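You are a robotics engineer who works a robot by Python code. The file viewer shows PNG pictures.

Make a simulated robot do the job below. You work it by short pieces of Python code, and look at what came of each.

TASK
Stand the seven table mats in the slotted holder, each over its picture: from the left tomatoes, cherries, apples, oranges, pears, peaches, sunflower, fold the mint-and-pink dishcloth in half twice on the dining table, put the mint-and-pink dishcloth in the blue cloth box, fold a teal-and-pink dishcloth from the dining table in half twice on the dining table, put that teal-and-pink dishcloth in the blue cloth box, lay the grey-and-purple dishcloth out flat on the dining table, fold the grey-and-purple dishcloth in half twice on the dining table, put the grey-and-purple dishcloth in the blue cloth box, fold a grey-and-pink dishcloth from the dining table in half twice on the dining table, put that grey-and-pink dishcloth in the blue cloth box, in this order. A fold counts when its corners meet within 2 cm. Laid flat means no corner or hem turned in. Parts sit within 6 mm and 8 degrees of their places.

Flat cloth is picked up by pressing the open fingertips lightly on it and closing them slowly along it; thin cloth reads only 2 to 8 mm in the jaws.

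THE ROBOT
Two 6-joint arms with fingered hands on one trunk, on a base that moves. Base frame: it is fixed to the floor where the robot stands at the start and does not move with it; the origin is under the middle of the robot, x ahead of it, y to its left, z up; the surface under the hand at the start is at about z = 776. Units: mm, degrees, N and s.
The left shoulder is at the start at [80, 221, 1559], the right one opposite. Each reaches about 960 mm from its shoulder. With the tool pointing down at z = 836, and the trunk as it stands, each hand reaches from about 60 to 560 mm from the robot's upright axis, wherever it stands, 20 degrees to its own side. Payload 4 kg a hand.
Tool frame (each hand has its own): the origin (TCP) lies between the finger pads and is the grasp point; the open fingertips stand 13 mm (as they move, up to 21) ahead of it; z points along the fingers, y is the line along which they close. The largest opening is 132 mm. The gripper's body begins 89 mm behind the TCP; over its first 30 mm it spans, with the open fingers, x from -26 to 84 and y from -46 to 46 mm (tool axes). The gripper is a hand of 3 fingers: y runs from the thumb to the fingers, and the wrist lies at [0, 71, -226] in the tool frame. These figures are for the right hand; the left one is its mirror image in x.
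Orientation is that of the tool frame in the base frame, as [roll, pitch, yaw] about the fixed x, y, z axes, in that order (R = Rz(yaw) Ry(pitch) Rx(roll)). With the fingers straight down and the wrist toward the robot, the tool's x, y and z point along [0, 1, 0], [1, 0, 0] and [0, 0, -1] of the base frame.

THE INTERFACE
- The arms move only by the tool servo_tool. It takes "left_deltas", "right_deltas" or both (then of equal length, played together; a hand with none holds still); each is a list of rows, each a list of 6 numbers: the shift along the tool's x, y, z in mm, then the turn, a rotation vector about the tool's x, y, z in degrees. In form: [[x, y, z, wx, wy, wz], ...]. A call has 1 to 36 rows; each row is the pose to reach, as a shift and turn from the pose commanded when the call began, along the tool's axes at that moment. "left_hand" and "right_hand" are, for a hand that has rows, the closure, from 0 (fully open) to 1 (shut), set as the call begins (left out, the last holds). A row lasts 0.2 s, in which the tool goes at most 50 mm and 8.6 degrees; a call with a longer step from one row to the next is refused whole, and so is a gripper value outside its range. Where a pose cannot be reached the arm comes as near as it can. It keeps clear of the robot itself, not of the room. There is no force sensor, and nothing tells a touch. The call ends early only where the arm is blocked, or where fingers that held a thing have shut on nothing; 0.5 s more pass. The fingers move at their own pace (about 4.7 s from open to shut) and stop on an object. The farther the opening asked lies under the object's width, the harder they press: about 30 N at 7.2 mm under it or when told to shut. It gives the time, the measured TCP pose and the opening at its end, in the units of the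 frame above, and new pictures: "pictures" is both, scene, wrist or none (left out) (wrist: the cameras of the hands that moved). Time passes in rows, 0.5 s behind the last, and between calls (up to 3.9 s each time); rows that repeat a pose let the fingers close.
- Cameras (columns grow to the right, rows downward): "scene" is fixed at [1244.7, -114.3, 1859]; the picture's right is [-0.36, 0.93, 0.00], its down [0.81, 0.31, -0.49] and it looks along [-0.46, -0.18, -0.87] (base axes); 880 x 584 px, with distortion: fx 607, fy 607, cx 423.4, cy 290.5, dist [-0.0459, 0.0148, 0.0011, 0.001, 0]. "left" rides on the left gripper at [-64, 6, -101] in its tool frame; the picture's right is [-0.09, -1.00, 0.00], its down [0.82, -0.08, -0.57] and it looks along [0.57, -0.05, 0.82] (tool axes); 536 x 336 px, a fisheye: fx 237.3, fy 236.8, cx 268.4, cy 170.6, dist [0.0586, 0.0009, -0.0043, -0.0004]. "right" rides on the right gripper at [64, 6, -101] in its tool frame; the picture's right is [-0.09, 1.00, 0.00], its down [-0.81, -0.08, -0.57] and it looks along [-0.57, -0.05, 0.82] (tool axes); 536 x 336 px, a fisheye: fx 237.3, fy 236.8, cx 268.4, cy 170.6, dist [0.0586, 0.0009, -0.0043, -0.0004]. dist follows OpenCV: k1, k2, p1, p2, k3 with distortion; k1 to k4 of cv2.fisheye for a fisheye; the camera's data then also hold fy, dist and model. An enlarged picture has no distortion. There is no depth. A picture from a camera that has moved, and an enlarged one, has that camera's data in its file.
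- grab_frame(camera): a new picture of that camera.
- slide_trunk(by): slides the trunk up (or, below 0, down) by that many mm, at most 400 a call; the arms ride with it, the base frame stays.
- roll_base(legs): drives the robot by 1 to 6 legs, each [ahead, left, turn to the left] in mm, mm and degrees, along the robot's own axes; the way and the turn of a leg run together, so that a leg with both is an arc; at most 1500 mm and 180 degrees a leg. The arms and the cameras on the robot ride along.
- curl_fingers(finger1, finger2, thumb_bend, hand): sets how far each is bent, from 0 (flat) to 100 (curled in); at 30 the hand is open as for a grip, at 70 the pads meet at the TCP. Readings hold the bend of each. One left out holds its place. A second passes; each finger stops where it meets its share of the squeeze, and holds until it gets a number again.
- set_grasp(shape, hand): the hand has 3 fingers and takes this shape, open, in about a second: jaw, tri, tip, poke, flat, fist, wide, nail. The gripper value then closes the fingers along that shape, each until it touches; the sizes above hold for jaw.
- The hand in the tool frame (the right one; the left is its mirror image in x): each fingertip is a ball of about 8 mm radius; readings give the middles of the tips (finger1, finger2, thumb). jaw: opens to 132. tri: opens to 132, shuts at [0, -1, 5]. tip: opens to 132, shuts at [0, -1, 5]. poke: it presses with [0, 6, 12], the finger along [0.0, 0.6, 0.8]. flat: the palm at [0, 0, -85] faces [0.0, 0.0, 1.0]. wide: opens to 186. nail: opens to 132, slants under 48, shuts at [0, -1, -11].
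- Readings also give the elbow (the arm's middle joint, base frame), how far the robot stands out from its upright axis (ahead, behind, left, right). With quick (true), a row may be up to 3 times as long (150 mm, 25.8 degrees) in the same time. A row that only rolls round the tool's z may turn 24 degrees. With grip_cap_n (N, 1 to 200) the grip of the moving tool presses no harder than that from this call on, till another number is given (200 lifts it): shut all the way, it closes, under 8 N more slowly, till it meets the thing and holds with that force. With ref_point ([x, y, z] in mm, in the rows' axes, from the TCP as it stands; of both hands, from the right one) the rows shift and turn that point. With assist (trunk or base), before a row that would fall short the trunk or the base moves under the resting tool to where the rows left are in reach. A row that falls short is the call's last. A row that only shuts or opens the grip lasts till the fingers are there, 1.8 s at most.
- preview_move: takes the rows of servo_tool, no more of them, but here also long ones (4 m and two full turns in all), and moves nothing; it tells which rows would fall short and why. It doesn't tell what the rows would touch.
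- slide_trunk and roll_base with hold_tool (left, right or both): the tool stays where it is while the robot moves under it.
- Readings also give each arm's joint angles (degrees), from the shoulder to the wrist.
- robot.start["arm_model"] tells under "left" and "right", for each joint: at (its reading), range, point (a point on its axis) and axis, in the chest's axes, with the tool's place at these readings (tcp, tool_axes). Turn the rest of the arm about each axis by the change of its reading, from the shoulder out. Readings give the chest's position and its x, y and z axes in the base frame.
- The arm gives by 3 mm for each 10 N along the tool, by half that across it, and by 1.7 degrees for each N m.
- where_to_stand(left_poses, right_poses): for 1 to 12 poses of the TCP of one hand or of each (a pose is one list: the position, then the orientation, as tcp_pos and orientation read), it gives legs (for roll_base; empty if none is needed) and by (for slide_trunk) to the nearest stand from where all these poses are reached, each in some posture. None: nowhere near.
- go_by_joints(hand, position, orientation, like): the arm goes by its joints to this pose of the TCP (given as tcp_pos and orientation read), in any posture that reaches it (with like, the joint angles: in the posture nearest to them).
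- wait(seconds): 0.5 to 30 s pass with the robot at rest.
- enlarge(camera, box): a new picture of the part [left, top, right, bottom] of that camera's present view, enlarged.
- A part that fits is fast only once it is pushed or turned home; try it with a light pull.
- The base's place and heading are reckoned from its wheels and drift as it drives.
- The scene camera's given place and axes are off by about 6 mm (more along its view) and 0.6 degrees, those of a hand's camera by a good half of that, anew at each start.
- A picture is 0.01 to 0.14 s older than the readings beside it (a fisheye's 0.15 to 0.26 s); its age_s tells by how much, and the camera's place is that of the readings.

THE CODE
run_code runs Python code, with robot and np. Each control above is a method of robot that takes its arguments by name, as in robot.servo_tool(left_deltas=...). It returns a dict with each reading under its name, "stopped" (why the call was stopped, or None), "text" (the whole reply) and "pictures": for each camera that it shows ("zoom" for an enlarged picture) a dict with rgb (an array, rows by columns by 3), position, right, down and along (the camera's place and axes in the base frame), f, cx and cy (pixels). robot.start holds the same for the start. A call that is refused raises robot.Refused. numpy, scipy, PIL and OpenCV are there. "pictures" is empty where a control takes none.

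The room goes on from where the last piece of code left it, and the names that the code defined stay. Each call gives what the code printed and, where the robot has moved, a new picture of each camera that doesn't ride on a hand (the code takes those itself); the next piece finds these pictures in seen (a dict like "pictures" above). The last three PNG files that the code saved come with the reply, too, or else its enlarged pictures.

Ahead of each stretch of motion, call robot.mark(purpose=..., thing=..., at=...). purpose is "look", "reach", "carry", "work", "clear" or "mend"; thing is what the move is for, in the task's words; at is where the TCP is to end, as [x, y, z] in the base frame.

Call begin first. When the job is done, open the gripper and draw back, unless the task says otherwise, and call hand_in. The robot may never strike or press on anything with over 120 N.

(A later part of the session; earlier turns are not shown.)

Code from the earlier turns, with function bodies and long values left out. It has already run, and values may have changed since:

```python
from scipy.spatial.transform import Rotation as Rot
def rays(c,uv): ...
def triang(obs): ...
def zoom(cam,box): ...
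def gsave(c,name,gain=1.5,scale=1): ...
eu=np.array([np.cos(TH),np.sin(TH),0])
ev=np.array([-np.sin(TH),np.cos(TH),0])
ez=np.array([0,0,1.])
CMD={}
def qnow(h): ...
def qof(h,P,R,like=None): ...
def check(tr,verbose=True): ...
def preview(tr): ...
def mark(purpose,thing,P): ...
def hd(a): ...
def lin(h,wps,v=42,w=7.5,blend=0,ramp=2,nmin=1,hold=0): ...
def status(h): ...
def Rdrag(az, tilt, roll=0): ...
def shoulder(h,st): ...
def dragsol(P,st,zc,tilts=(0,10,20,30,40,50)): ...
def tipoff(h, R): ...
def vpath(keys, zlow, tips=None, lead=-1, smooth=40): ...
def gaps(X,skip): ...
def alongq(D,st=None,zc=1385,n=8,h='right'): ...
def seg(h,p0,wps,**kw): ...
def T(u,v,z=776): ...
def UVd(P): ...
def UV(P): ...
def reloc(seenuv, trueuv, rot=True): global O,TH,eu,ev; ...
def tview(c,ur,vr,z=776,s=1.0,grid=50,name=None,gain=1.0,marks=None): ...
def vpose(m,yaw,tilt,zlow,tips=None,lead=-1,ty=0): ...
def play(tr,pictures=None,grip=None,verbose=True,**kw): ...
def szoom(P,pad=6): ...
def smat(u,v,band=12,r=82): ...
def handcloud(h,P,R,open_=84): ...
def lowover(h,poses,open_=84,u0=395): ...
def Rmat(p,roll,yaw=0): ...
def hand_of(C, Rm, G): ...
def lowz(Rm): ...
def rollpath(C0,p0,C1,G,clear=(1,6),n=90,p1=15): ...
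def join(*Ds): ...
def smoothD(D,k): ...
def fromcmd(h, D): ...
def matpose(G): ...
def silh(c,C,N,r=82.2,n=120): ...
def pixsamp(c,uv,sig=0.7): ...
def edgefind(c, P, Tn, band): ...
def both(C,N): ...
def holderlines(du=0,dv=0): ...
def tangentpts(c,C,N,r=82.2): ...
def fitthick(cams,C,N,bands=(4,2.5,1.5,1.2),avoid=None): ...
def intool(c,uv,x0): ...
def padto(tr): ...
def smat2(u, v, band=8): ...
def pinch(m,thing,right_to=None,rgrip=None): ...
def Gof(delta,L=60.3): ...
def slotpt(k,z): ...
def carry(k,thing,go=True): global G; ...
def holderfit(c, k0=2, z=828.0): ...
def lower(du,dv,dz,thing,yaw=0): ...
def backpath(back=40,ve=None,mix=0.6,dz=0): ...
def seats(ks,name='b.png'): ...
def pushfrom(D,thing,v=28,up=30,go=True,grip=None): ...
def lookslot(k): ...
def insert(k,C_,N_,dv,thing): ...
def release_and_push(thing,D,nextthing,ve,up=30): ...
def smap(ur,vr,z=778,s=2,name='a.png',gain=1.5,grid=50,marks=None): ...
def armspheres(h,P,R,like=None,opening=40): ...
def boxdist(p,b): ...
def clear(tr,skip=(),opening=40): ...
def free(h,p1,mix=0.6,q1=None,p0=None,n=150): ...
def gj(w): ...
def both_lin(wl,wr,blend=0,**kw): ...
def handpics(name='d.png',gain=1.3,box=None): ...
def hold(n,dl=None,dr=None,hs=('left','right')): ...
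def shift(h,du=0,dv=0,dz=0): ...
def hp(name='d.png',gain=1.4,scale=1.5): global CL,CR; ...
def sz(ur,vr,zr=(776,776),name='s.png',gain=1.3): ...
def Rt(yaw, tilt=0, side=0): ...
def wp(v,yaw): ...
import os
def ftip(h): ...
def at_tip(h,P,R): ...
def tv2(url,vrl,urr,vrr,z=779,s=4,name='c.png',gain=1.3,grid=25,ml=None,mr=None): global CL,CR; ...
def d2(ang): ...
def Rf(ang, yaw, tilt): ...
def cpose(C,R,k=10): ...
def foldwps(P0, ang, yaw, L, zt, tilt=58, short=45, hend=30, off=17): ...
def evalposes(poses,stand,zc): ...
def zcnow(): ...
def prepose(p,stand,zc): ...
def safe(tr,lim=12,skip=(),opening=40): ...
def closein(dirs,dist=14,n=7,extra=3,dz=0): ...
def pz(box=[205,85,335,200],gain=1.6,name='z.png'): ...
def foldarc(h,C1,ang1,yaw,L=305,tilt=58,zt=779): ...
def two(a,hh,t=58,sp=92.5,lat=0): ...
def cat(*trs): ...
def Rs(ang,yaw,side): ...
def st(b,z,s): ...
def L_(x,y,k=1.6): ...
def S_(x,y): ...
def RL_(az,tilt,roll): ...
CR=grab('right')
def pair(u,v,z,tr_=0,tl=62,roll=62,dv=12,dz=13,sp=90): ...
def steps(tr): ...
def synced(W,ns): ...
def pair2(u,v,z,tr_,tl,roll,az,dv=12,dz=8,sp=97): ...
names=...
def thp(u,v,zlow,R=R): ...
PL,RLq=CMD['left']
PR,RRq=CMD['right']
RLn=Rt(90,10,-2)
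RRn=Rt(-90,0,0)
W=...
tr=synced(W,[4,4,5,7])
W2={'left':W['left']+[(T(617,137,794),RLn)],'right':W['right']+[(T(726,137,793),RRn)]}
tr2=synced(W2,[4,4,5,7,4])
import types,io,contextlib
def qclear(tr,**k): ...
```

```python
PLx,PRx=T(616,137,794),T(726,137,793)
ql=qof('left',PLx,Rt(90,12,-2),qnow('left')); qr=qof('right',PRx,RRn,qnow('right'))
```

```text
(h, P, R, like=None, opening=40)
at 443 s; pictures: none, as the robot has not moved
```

```python
RLn=Rt(90,12,2); RRn=Rt(-90,-11,-2)
for R_ in (RLn,RRn): print(np.round(UVd(np.array([[12,36,5.2],[-12,36,5.2],[0,-37,5.2]])@R_.T),1).tolist())
W={'left':[(PL-3*eu,RLq),(PL-50*eu+1*ez,RLq),(T(580,220,860),RL_(0,42,40)),(T(615,137,865),RLn)],
   'right':[(PR+8*ev,RRq),(PR+8*ev,RRq),(T(726,205,850),Rt(-90,-2,-6)),(T(726,137,865),RRn)]}
tr=synced(W,[4,4,5,7])
print(len(tr['left']),safe(tr,opening={'left':22,'right':55})); check(tr); preview(tr)
```

```text
[[-10.9, 36.2, -6.3], [12.6, 36.2, -1.4], [1.3, -36.8, -6.3]]
[[11.0, -36.2, -6.2], [-12.5, -36.2, -1.6], [-1.2, 36.8, -6.4]]
clear: {'col left': 37, 'mats left': 29, 'table left': 5, 'table right': 39, 'arms': 13}
22 False
left 22 rows; q end [-18.    6.5 104.2  35.4 -91.  102.9] min [-18.  -20.  104.1  18.3 -94.6  11.1] max [ -5.7   6.5 118.2  35.6 -67.5 102.9] maxstep 8.6 elbow/wrist end [ 239.6  258.8 1002.2  567.6  199.9 1087.9] low z [993.5 970. ]
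right 22 rows; q end [-15.6  36.7  58.9  38.9 -87.9 118.5] min [-32.9  36.7  39.3  19.  -87.9 118.5] max [-15.6  42.2  58.9  38.9 -58.2 121.9] maxstep 4.4 elbow/wrist end [ 454.   -63.2 1093.   769.5   73.8 1088.5] low z [1093.  1031.3]
every row is in reach
left fingertips at the last pose, as now bent (base frame): [[556.0, -318.0, 862.0], [538.0, -303.0, 857.0], [538.0, -320.0, 860.0]]
right fingertips at the last pose, as now bent (base frame): [[610.0, -420.0, 858.0], [593.0, -404.0, 862.0], [647.0, -362.0, 859.0]]
at 443 s; pictures: scene
```

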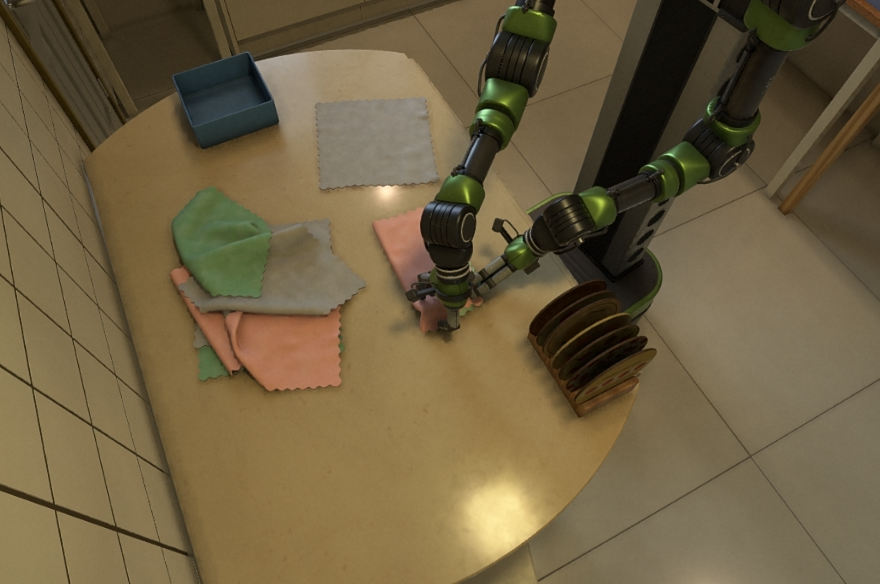

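```python
W={'left':[(PL-3*eu,RLq),(PL-52*eu+1*ez,RLq)],'right':[(PR+8*ev,RRq),(PR+8*ev,RRq)]}
tr=synced(W,[4,4])
mark('clear','mint-and-pink dishcloth',W['left'][-1][0])
play(tr,grip={'left':gj(22)})
hp()
sz((590,780),(150,320),(776,820),name='s.png')
```

```text
left at [579.5 249.  809.6] err [ 0.5 -1.   0.6] ang [-0.1  0.2  0.1] w 23.0 t 445.4
right at [718.  259.5 799.6] err [0.4 1.1 0.8] ang [ 0.2 -0.1 -0.2] w 49.4 t 445.4
at 445 s; pictures: scene, d.png, s.png
```

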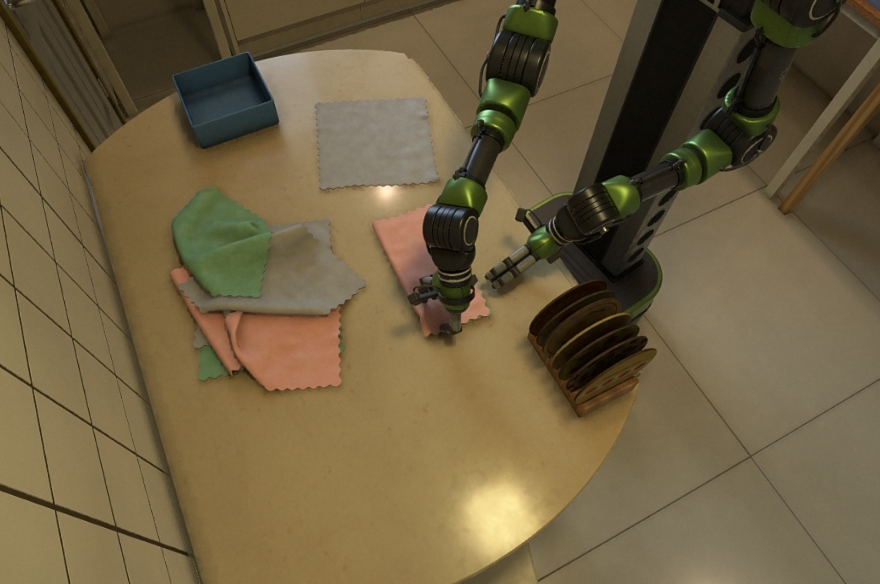

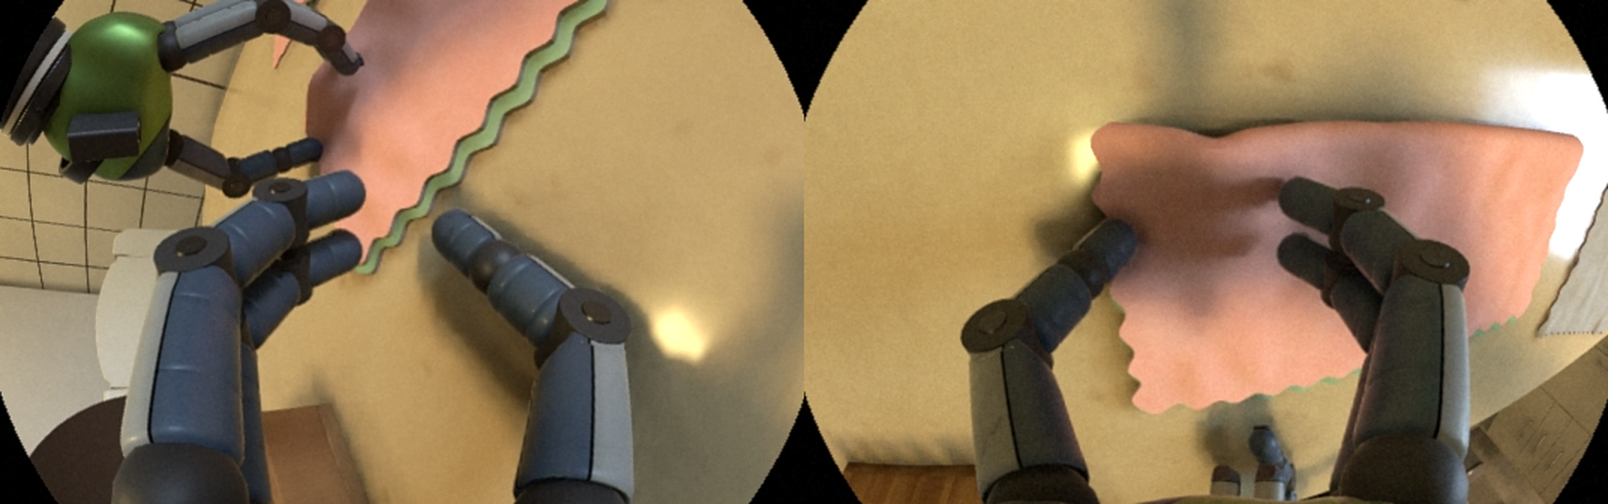

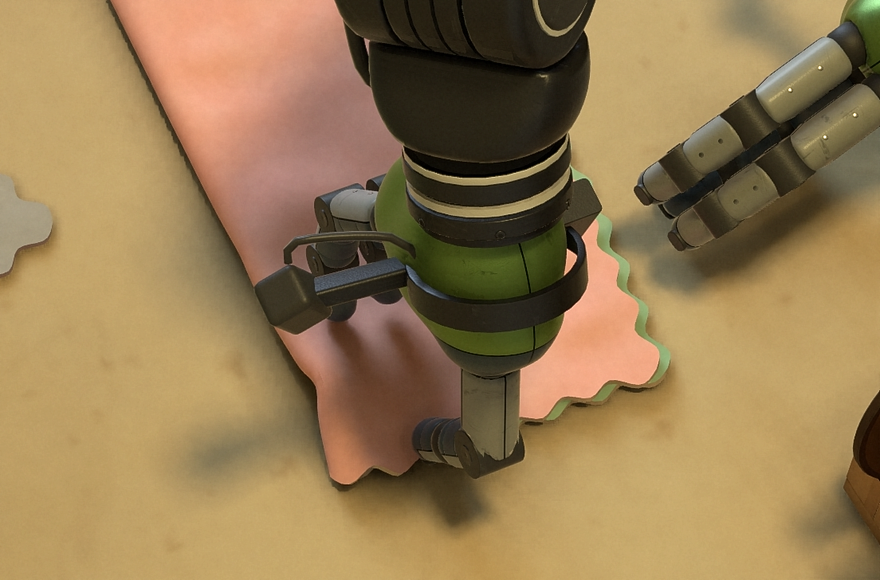

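```python
smap((560,800),(-60,330),z=780,s=3,name='b.png',gain=1.3,grid=25)
W={'left':[(T(578,240,835),RL_(0,55,56)),(T(585,210,865),RL_(0,40,36)),(T(621,140,870),RLn)],
   'right':[(CMD['right'][0]+25*ez,RRq),(T(726,205,860),Rt(-90,-2,-6)),(T(728,140,870),RRn)]}
tr=synced(W,[2,4,7])
print(len(tr['left']),safe(tr,opening={'left':40,'right':55}))
preview(tr)
mark('reach','mint-and-pink dishcloth',T(621,140,794))
play(tr,grip={'left':gj(56),'right':gj(56)},grip_cap_n=7)
```

```text
clear: {'col left': 37, 'mats left': 35, 'table left': 10, 'table right': 44, 'arms': 9}
13 False
every row is in reach
left fingertips at the last pose, as now bent (base frame): [[571.0, -310.0, 868.0], [554.0, -294.0, 863.0], [535.0, -332.0, 865.0]]
right fingertips at the last pose, as now bent (base frame): [[614.0, -419.0, 863.0], [596.0, -403.0, 867.0], [650.0, -361.0, 864.0]]
left at [621.4 139.4 870.2] err [ 0.4 -0.6  0.2] ang [ 0.1 -0.1 -0.1] w 55.7 t 449.2
right at [728.  139.8 869.5] err [-0.  -0.2 -0.5] ang [-0.1 -0.   0.1] w 55.7 t 449.2
at 449 s; pictures: scene, b.png
```

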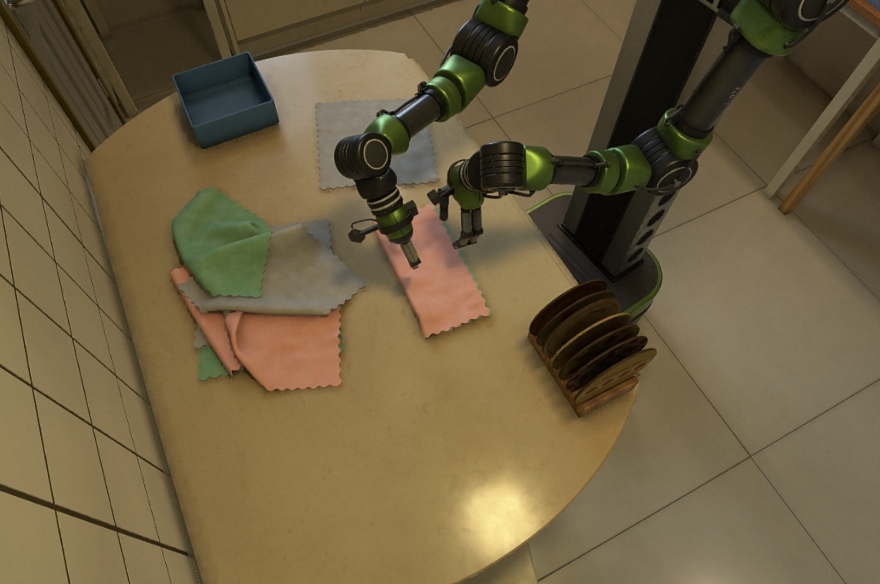

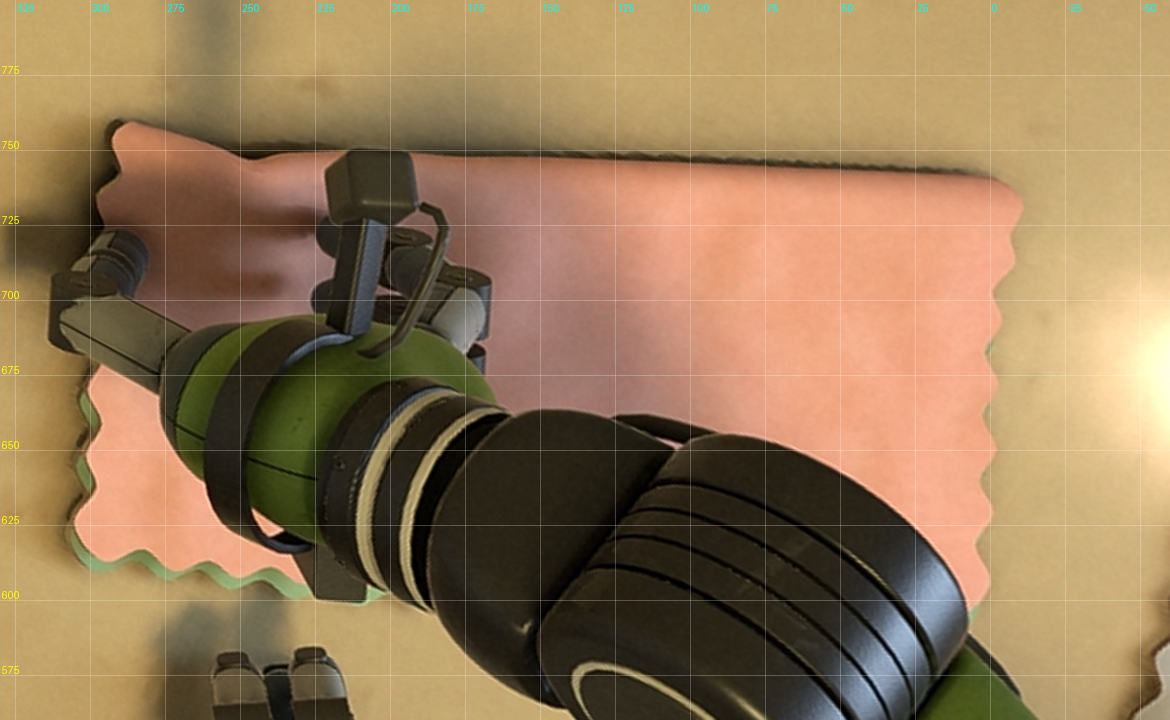

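```python
smap((560,800),(-60,330),z=780,s=3,name='a.png',gain=1.3,grid=25)
hp(name='_x.png'); os.remove('_x.png')
tview(CR,(560,800),(-60,330),z=780,s=3,name='b.png',gain=1.3,grid=25);
tview(CL,(560,800),(-60,330),z=780,s=3,name='c.png',gain=1.3,grid=25);
status('left');status('right')
```

```text
left tips [[-12.2, 35.9, 5.3], [12.1, 35.6, 5.0], [0.1, -37.3, 3.9]] low z [860.7 855.9 856.2] bend [53.0, 53.0, 53.0]
right tips [[12.4, 36.0, 4.8], [-11.6, 35.6, 4.5], [-0.3, -37.8, 3.6]] low z [855.7 860.6 855.7] bend [53.0, 53.0, 53.0]
at 449 s; pictures: a.png, b.png, c.png
```

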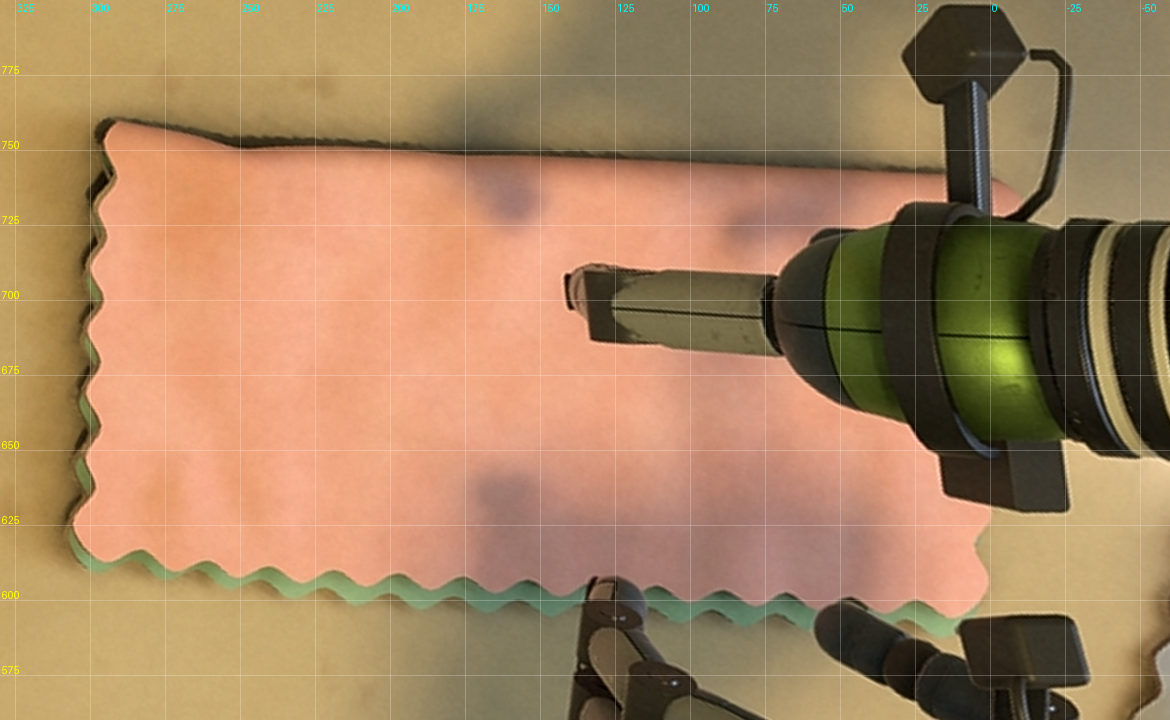

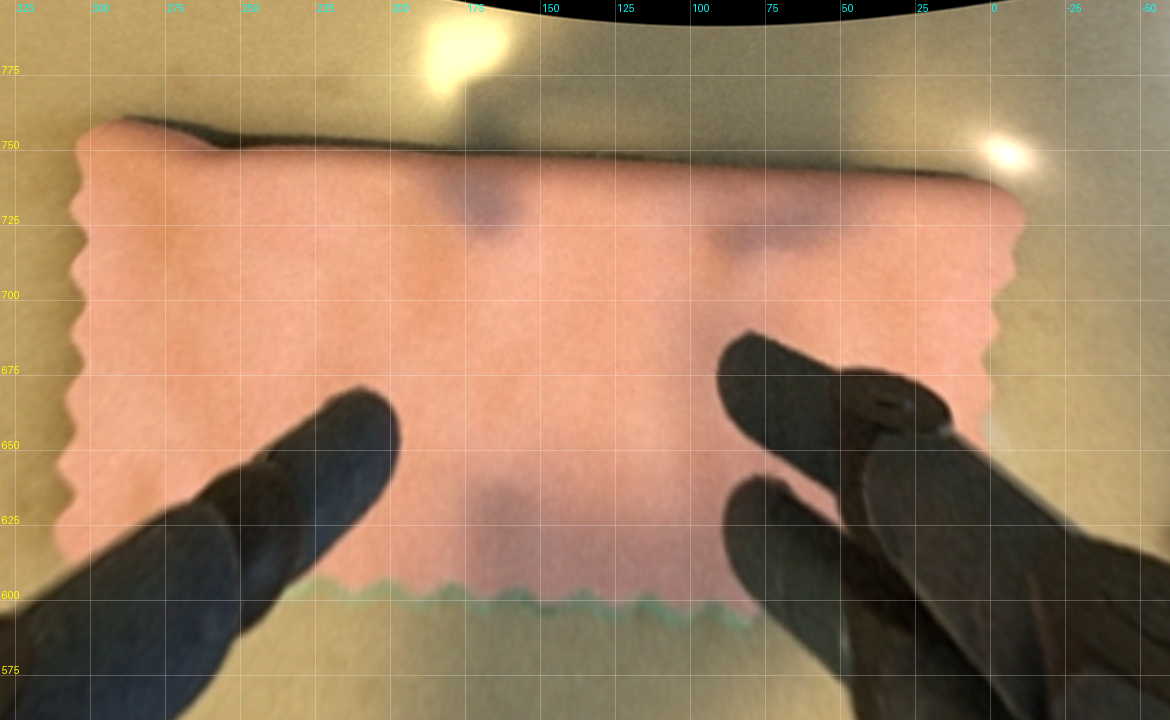

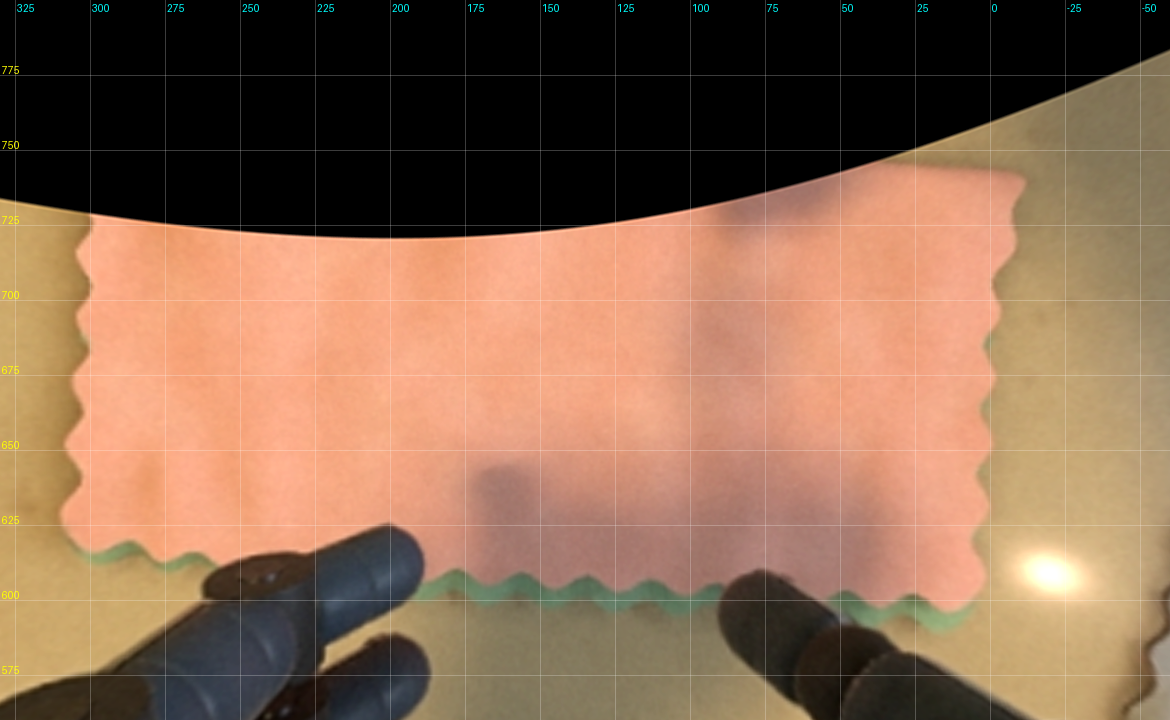

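```python
def RV(h,ang,tilt,side):
    # tandem pair along d2(ang): left near (leans back), right far (leans away); side>0 points the fingers to the left
    Z=Rot.from_rotvec([0,0,np.radians(ang)]).as_matrix()
    return Z@(Rt(90,tilt,side) if h=='left' else Rt(-90,-tilt,side))
def pinchrows(n=15,extra=4,s0=2,s1=4.5,ang=0,tl=12,tr_=11):
    out={'left':[],'right':[]}
    for i in range(n+extra):
        s=s0+(s1-s0)*min(1,(i+1)/n)**1.5
        out['left'].append((CMD['left'][0],RV('left',ang,tl,s))); out['right'].append((CMD['right'][0],RV('right',ang,tr_,-s)))
    return out
ang=-3
pl,pr=T(626,153.8,793.3),T(730,147.5,793.6)
W={'left':[(pl+18*ez,RV('left',ang,12,2)),(pl,RV('left',ang,12,2))],'right':[(pr+18*ez,RV('right',ang,11,-2)),(pr,RV('right',ang,11,-2))]}
tr=synced(W,[3,3]); print(safe(tr,opening=56)); preview(tr)
mark('reach','mint-and-pink dishcloth',pl)
play(tr); status('left'); status('right')
hp()
```

```text
clear: {'table left': 39, 'table right': 39, 'arms': 6}
False
every row is in reach
left fingertips at the last pose, as now bent (base frame): [[596.0, -292.0, 792.0], [580.0, -276.0, 787.0], [536.0, -335.0, 788.0]]
right fingertips at the last pose, as now bent (base frame): [[616.0, -416.0, 787.0], [600.0, -399.0, 792.0], [660.0, -356.0, 788.0]]
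left at [626.3 153.6 794.7] err [ 0.3 -0.2  1.4] ang [ 0.1  0.  -0. ] w 55.7 t 450.7
right at [729.8 147.5 794.6] err [-0.2 -0.   1. ] ang [ 0.2 -0.1  0.1] w 55.7 t 450.7
left tips [[-12.2, 35.9, 5.3], [12.1, 35.6, 5.0], [0.1, -37.3, 3.9]] low z [785.2 780.5 780.7] bend [53.0, 53.0, 53.0]
right tips [[12.4, 36.0, 4.8], [-11.6, 35.6, 4.5], [-0.3, -37.8, 3.6]] low z [780.6 785.5 781. ] bend [53.0, 53.0, 53.0]
at 451 s; pictures: scene, d.png
```

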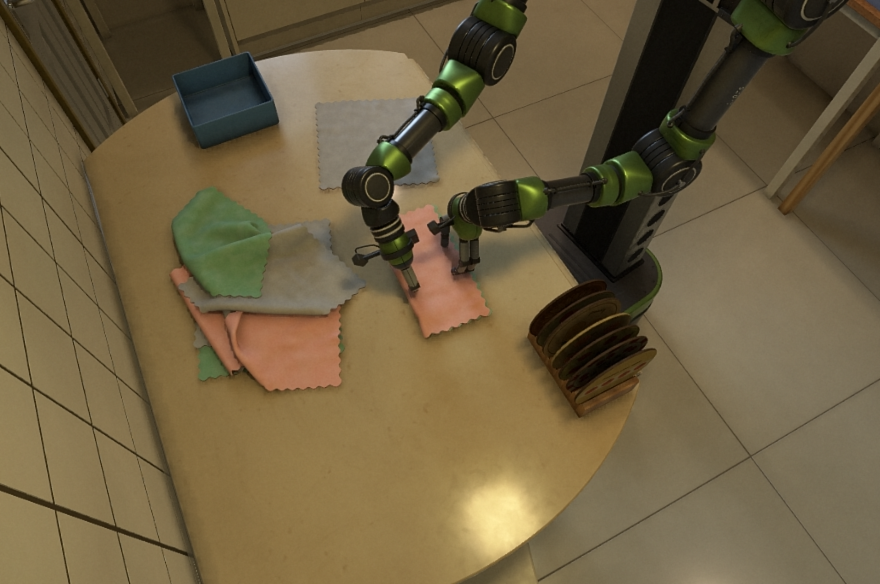

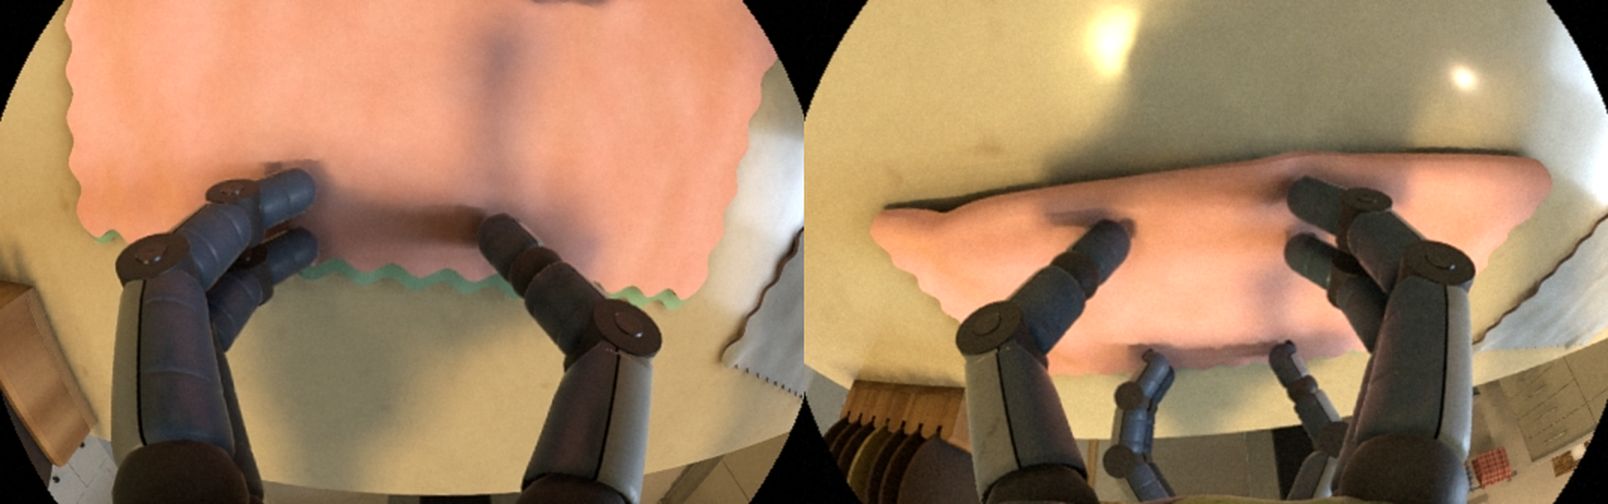

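```python
tr=pinchrows(n=14,extra=2,ang=ang)
mark('reach','mint-and-pink dishcloth',CMD['left'][0])
play(tr,grip={'left':1,'right':1},grip_cap_n=7); status('left'); status('right')
```

```text
left at [626.7 153.3 795. ] err [ 0.7 -0.5  1.7] ang [ 0.3 -0.1 -0.2] w 0.0 t 456.7
right at [730.  147.3 794.4] err [-0.  -0.2  0.8] ang [ 0.  -0.2  0.1] w 3.8 t 456.7
left tips [[-11.3, 9.3, 6.9], [12.3, 13.5, 4.3], [0.3, -9.3, 6.0]] low z [783.3 781.2 779.4] bend [69.0, 67.0, 70.0]
right tips [[11.8, 14.6, 4.0], [-12.1, 9.2, 7.4], [0.7, -9.5, 3.3]] low z [781.3 782.2 781.3] bend [66.0, 69.0, 70.0]
at 457 s; pictures: scene
```

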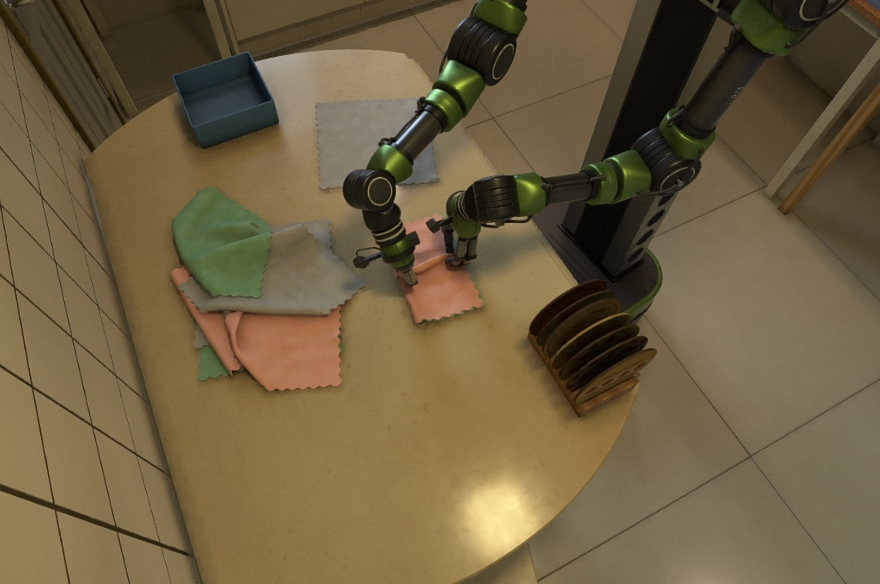

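```python
smap((560,800),(-60,330),z=780,s=3,name='a.png',gain=1.3,grid=25)
hp(); pz()
```

```text
at 457 s; pictures: a.png, d.png, z.png
```

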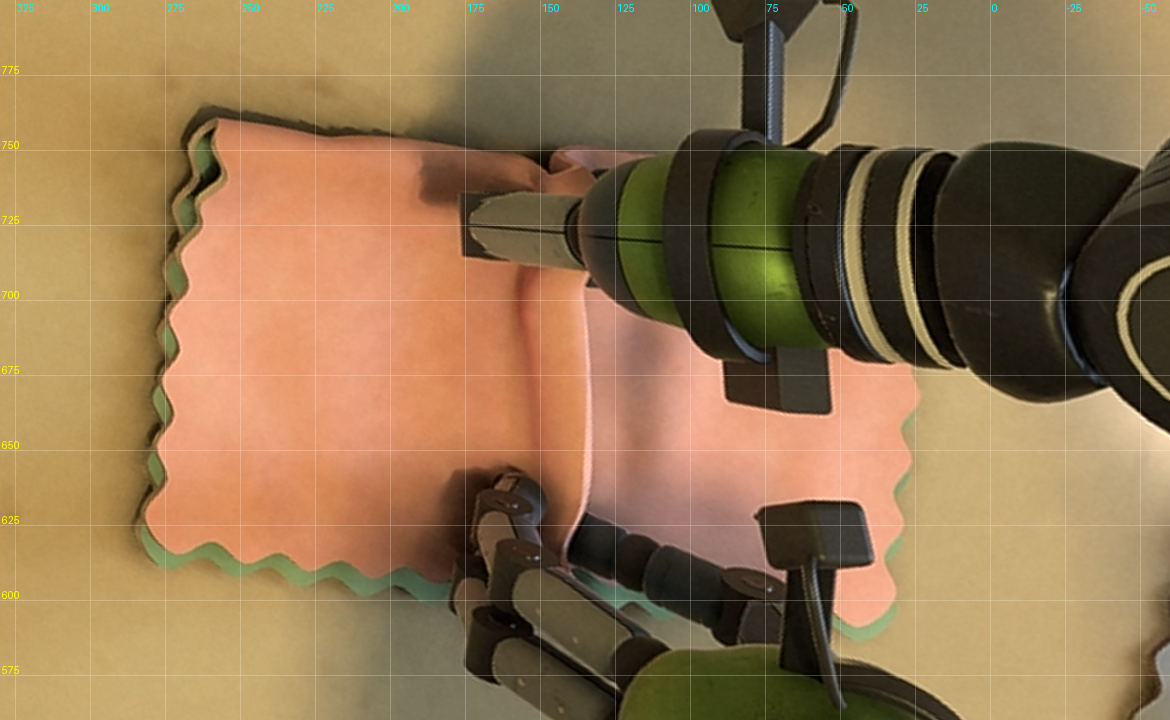

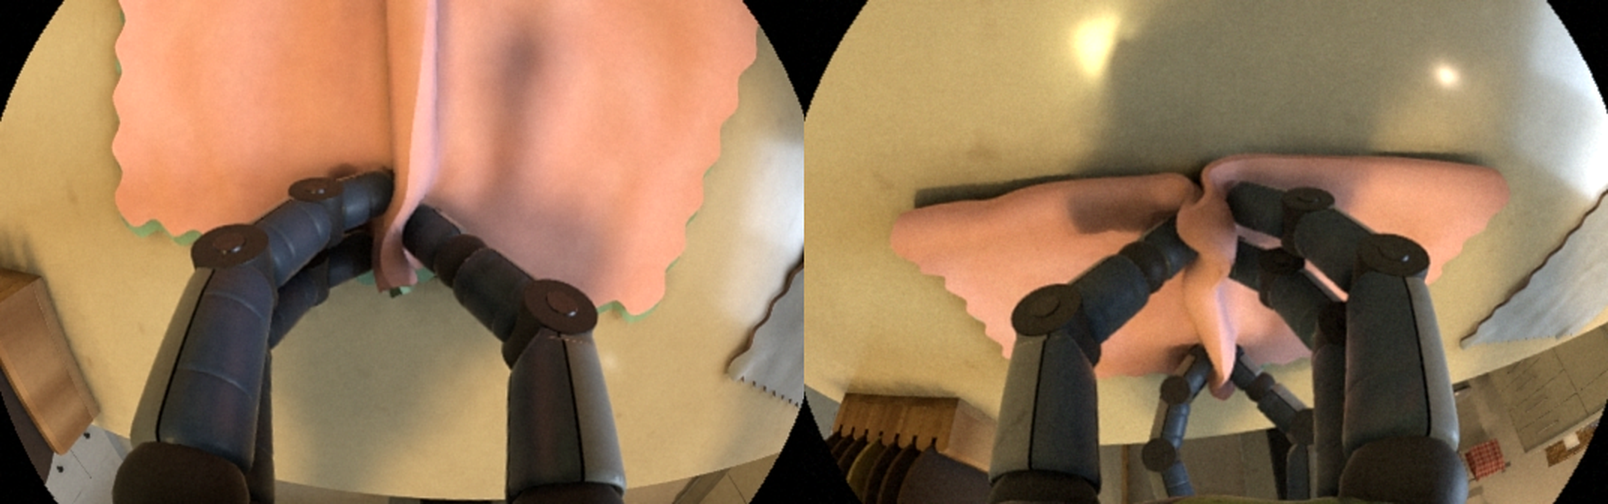

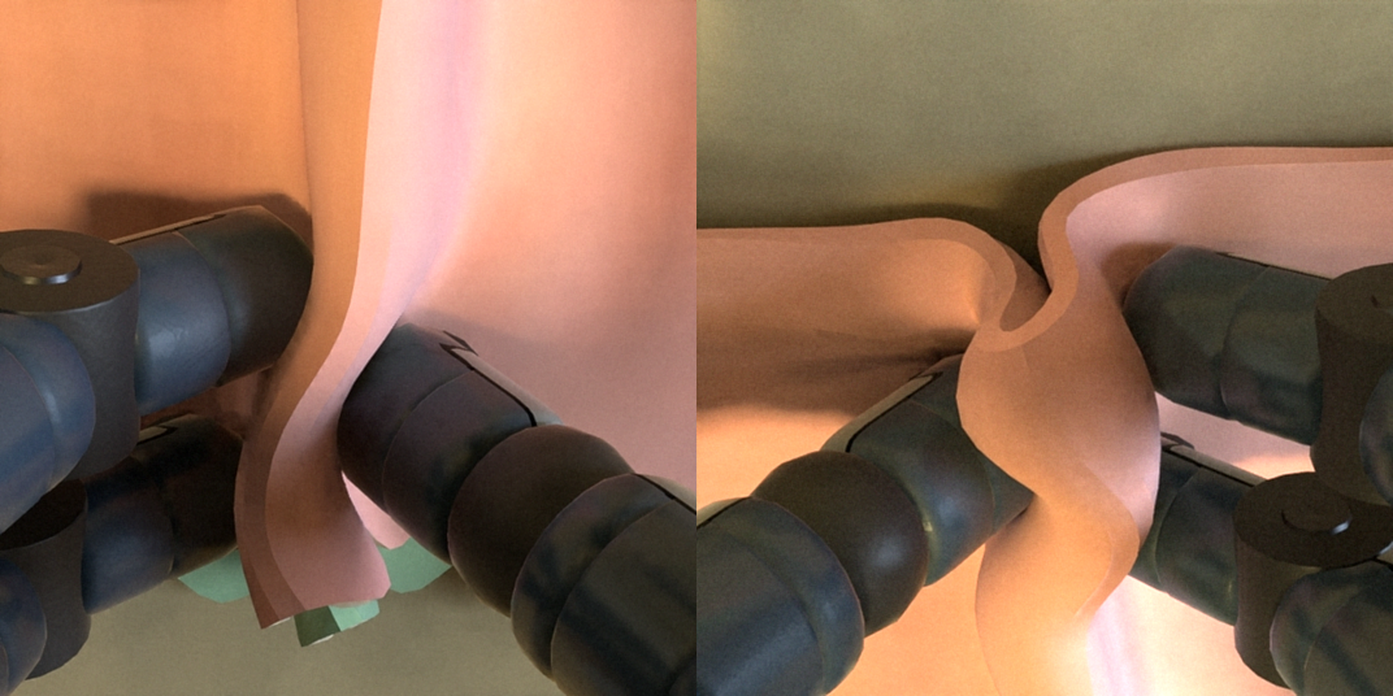

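```python
tview(CR,(560,800),(-60,330),z=781,s=3,name='b.png',gain=1.3,grid=25);
ang=0
W={'left':[(T(626.5,153.8,812),RV('left',-3,12,2)),(T(628,160,940),RV('left',ang,12,0))],'right':[(T(730,147.5,812),RV('right',-3,11,-2)),(T(732.5,160,940),RV('right',ang,11,0))]}
tr=synced(W,[3,8]); print(safe(tr,opening=5)); check(tr); preview(tr)
```

```text
clear: {'table left': 41, 'table right': 41, 'arms': 5}
False
left 11 rows; q end [ -13.5   11.5  110.5   39.8 -102.   106.9] min [ -16.2    6.6   92.6   35.  -102.    92.5] max [-13.5  11.5 110.5  39.8 -84.6 106.9] maxstep 2.8 elbow/wrist end [ 272.8  261.4 1010.9  581.1  230.7 1160.6] low z [1002.5 1019.9]
right 11 rows; q end [-16.8  40.   65.2  40.4 -93.6 125.5] min [-17.1  37.7  39.6  38.  -93.6 113. ] max [-16.3  41.1  65.2  40.4 -74.4 125.5] maxstep 3.2 elbow/wrist end [ 466.6  -52.6 1108.1  775.7   89.  1161.2] low z [1097.6 1020.8]
every row is in reach
left fingertips at the last pose, as now bent (base frame): [[583.0, -308.0, 936.0], [568.0, -289.0, 933.0], [562.0, -313.0, 935.0]]
right fingertips at the last pose, as now bent (base frame): [[643.0, -394.0, 933.0], [629.0, -373.0, 935.0], [651.0, -367.0, 936.0]]
at 457 s; pictures: scene, b.png
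```

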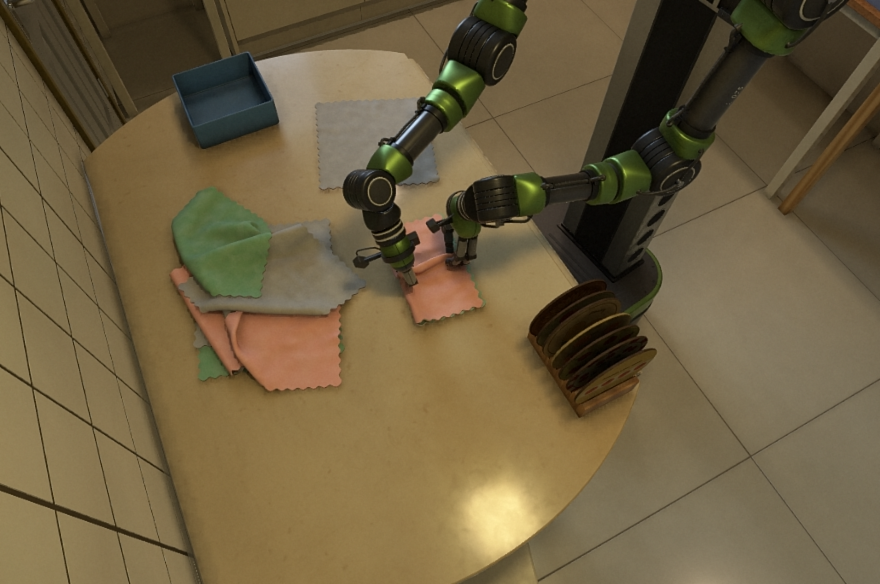

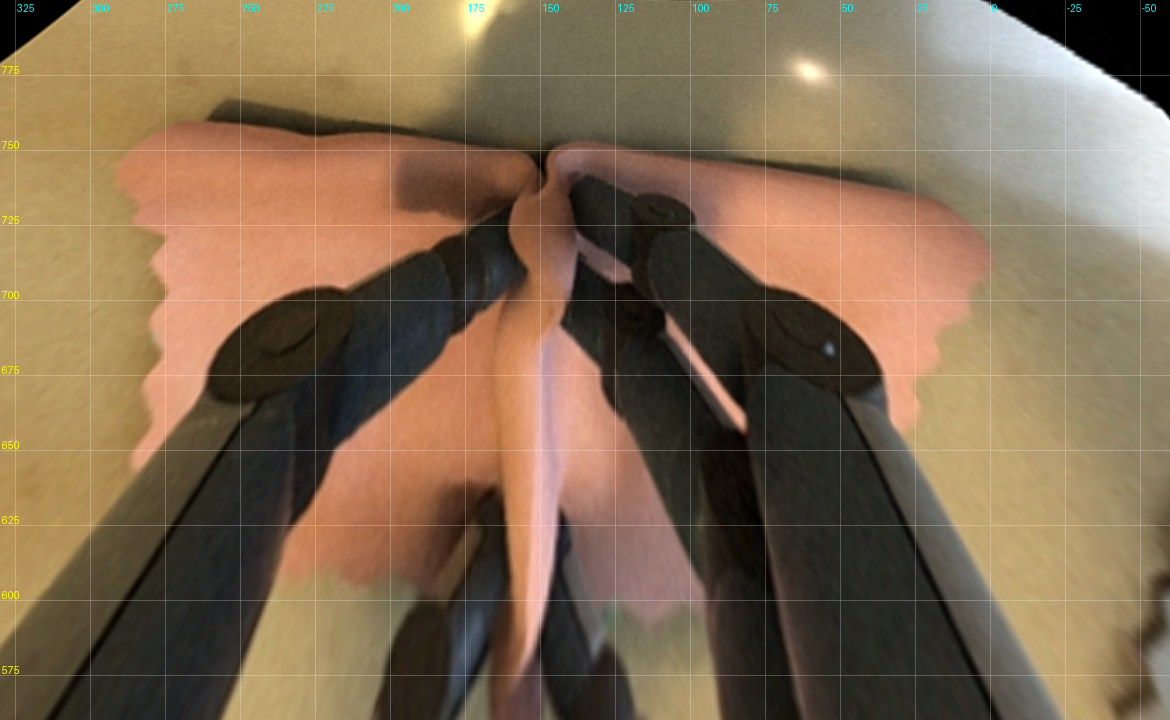

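```python
mark('work','mint-and-pink dishcloth',W['right'][-1][0])
play(tr,grip={'left':1,'right':1},grip_cap_n=12); status('left'); status('right')
```

```text
left at [628.6 159.8 940. ] err [ 0.6 -0.2  0. ] ang [-0.2  0.1  0.3] w 0.0 t 459.5
right at [732.2 160.1 939.6] err [-0.3  0.1 -0.4] ang [0.  0.2 0. ] w 2.9 t 459.5
left tips [[-11.3, 9.3, 6.9], [11.8, 11.7, 5.7], [0.1, -8.0, 4.9]] low z [927.6 924.  926.1] bend [69.0, 68.0, 70.0]
right tips [[12.6, 11.9, 4.4], [-12.1, 7.7, 5.8], [-0.3, -9.2, 4.8]] low z [924.9 928.2 925.9] bend [68.0, 69.0, 70.0]
at 460 s; pictures: scene
```

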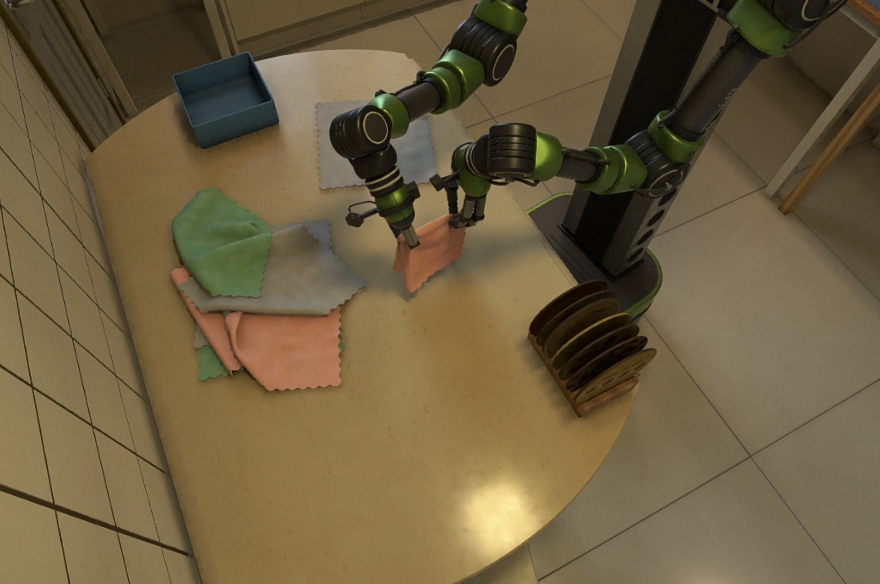

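```python
sz((580,780),(80,240),(776,940),name='s.png')
hp()
```

```text
at 460 s; pictures: s.png, d.png
```

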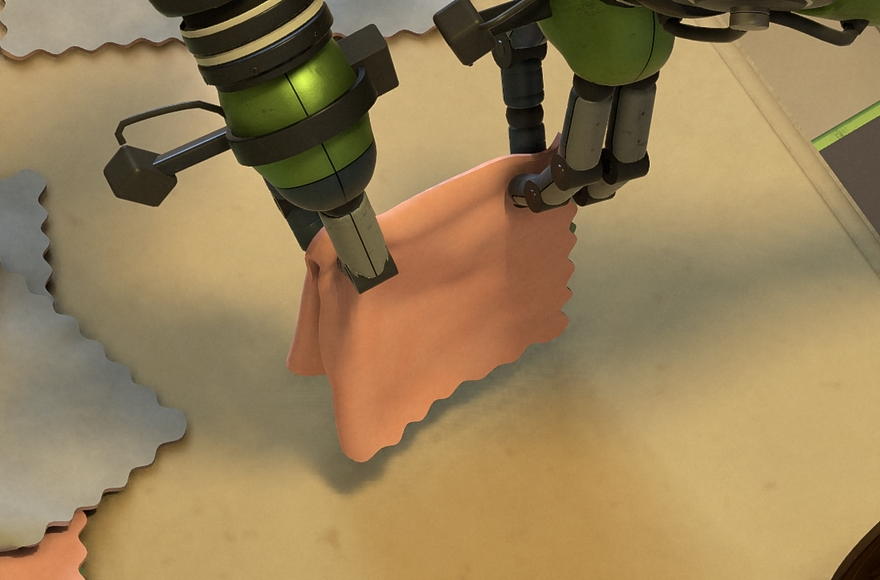

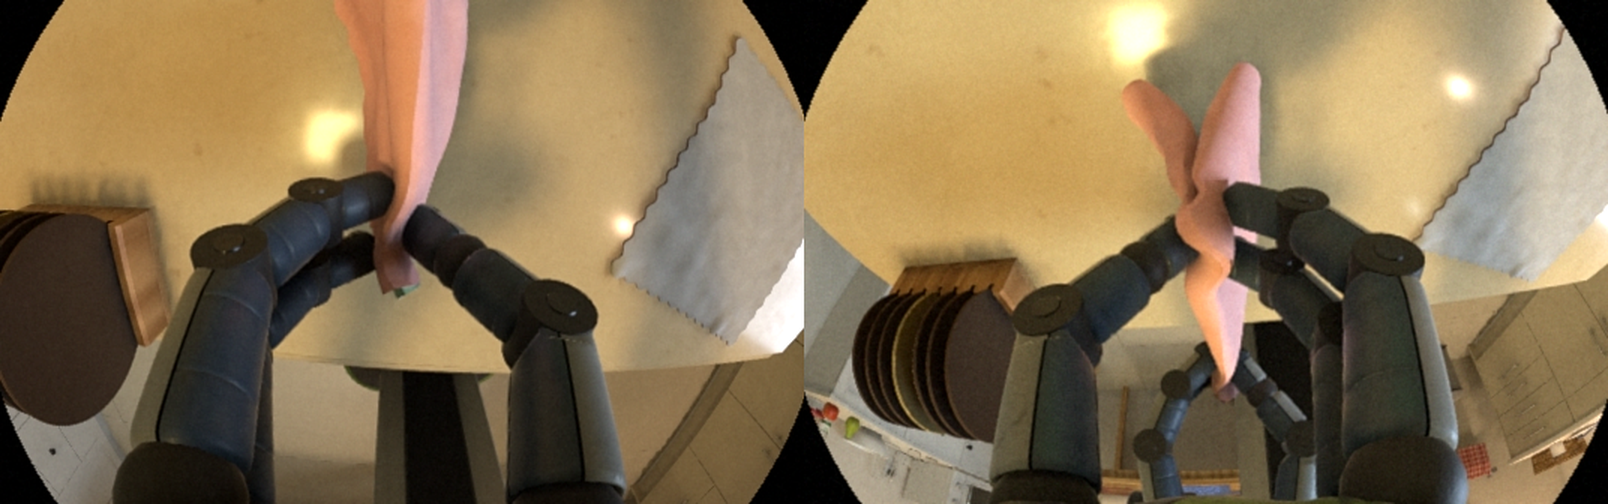

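```python
c=sz((580,780),(80,240),(776,940),name='s.png')
for a,b in (((357,459),(220,56)),((296,372),(295,44))):
    P,res=triang([(c,a),(CR,b)]); print(UV(P),res)
# near bottom corner of the left half, on the plane u=605
for px in ((560,337),(490,370),(430,410)):
    d=rays(c,px)[0]; p=np.array(c['position'])
    print(px,[UV(p+d*((z-p[2])/d[2])).round().tolist() for z in (795,805,815)])
z=zoom('right',[190,20,340,160]); gsave(z,'z.png',1.4,1)
```

```text
[747.3 203.3 810.5] [np.float64(0.5122113517385593), np.float64(0.5122113517384227)]
[748.  132.3 794.2] [np.float64(0.6914142948283437), np.float64(0.6914142948282496)]
(560, 337) [[613.0, 176.0, 795.0], [617.0, 181.0, 805.0], [620.0, 186.0, 815.0]]
(490, 370) [[656.0, 177.0, 795.0], [660.0, 183.0, 805.0], [663.0, 188.0, 815.0]]
(430, 410) [[696.0, 185.0, 795.0], [699.0, 191.0, 805.0], [702.0, 196.0, 815.0]]
at 460 s; pictures: s.png, z.png
```

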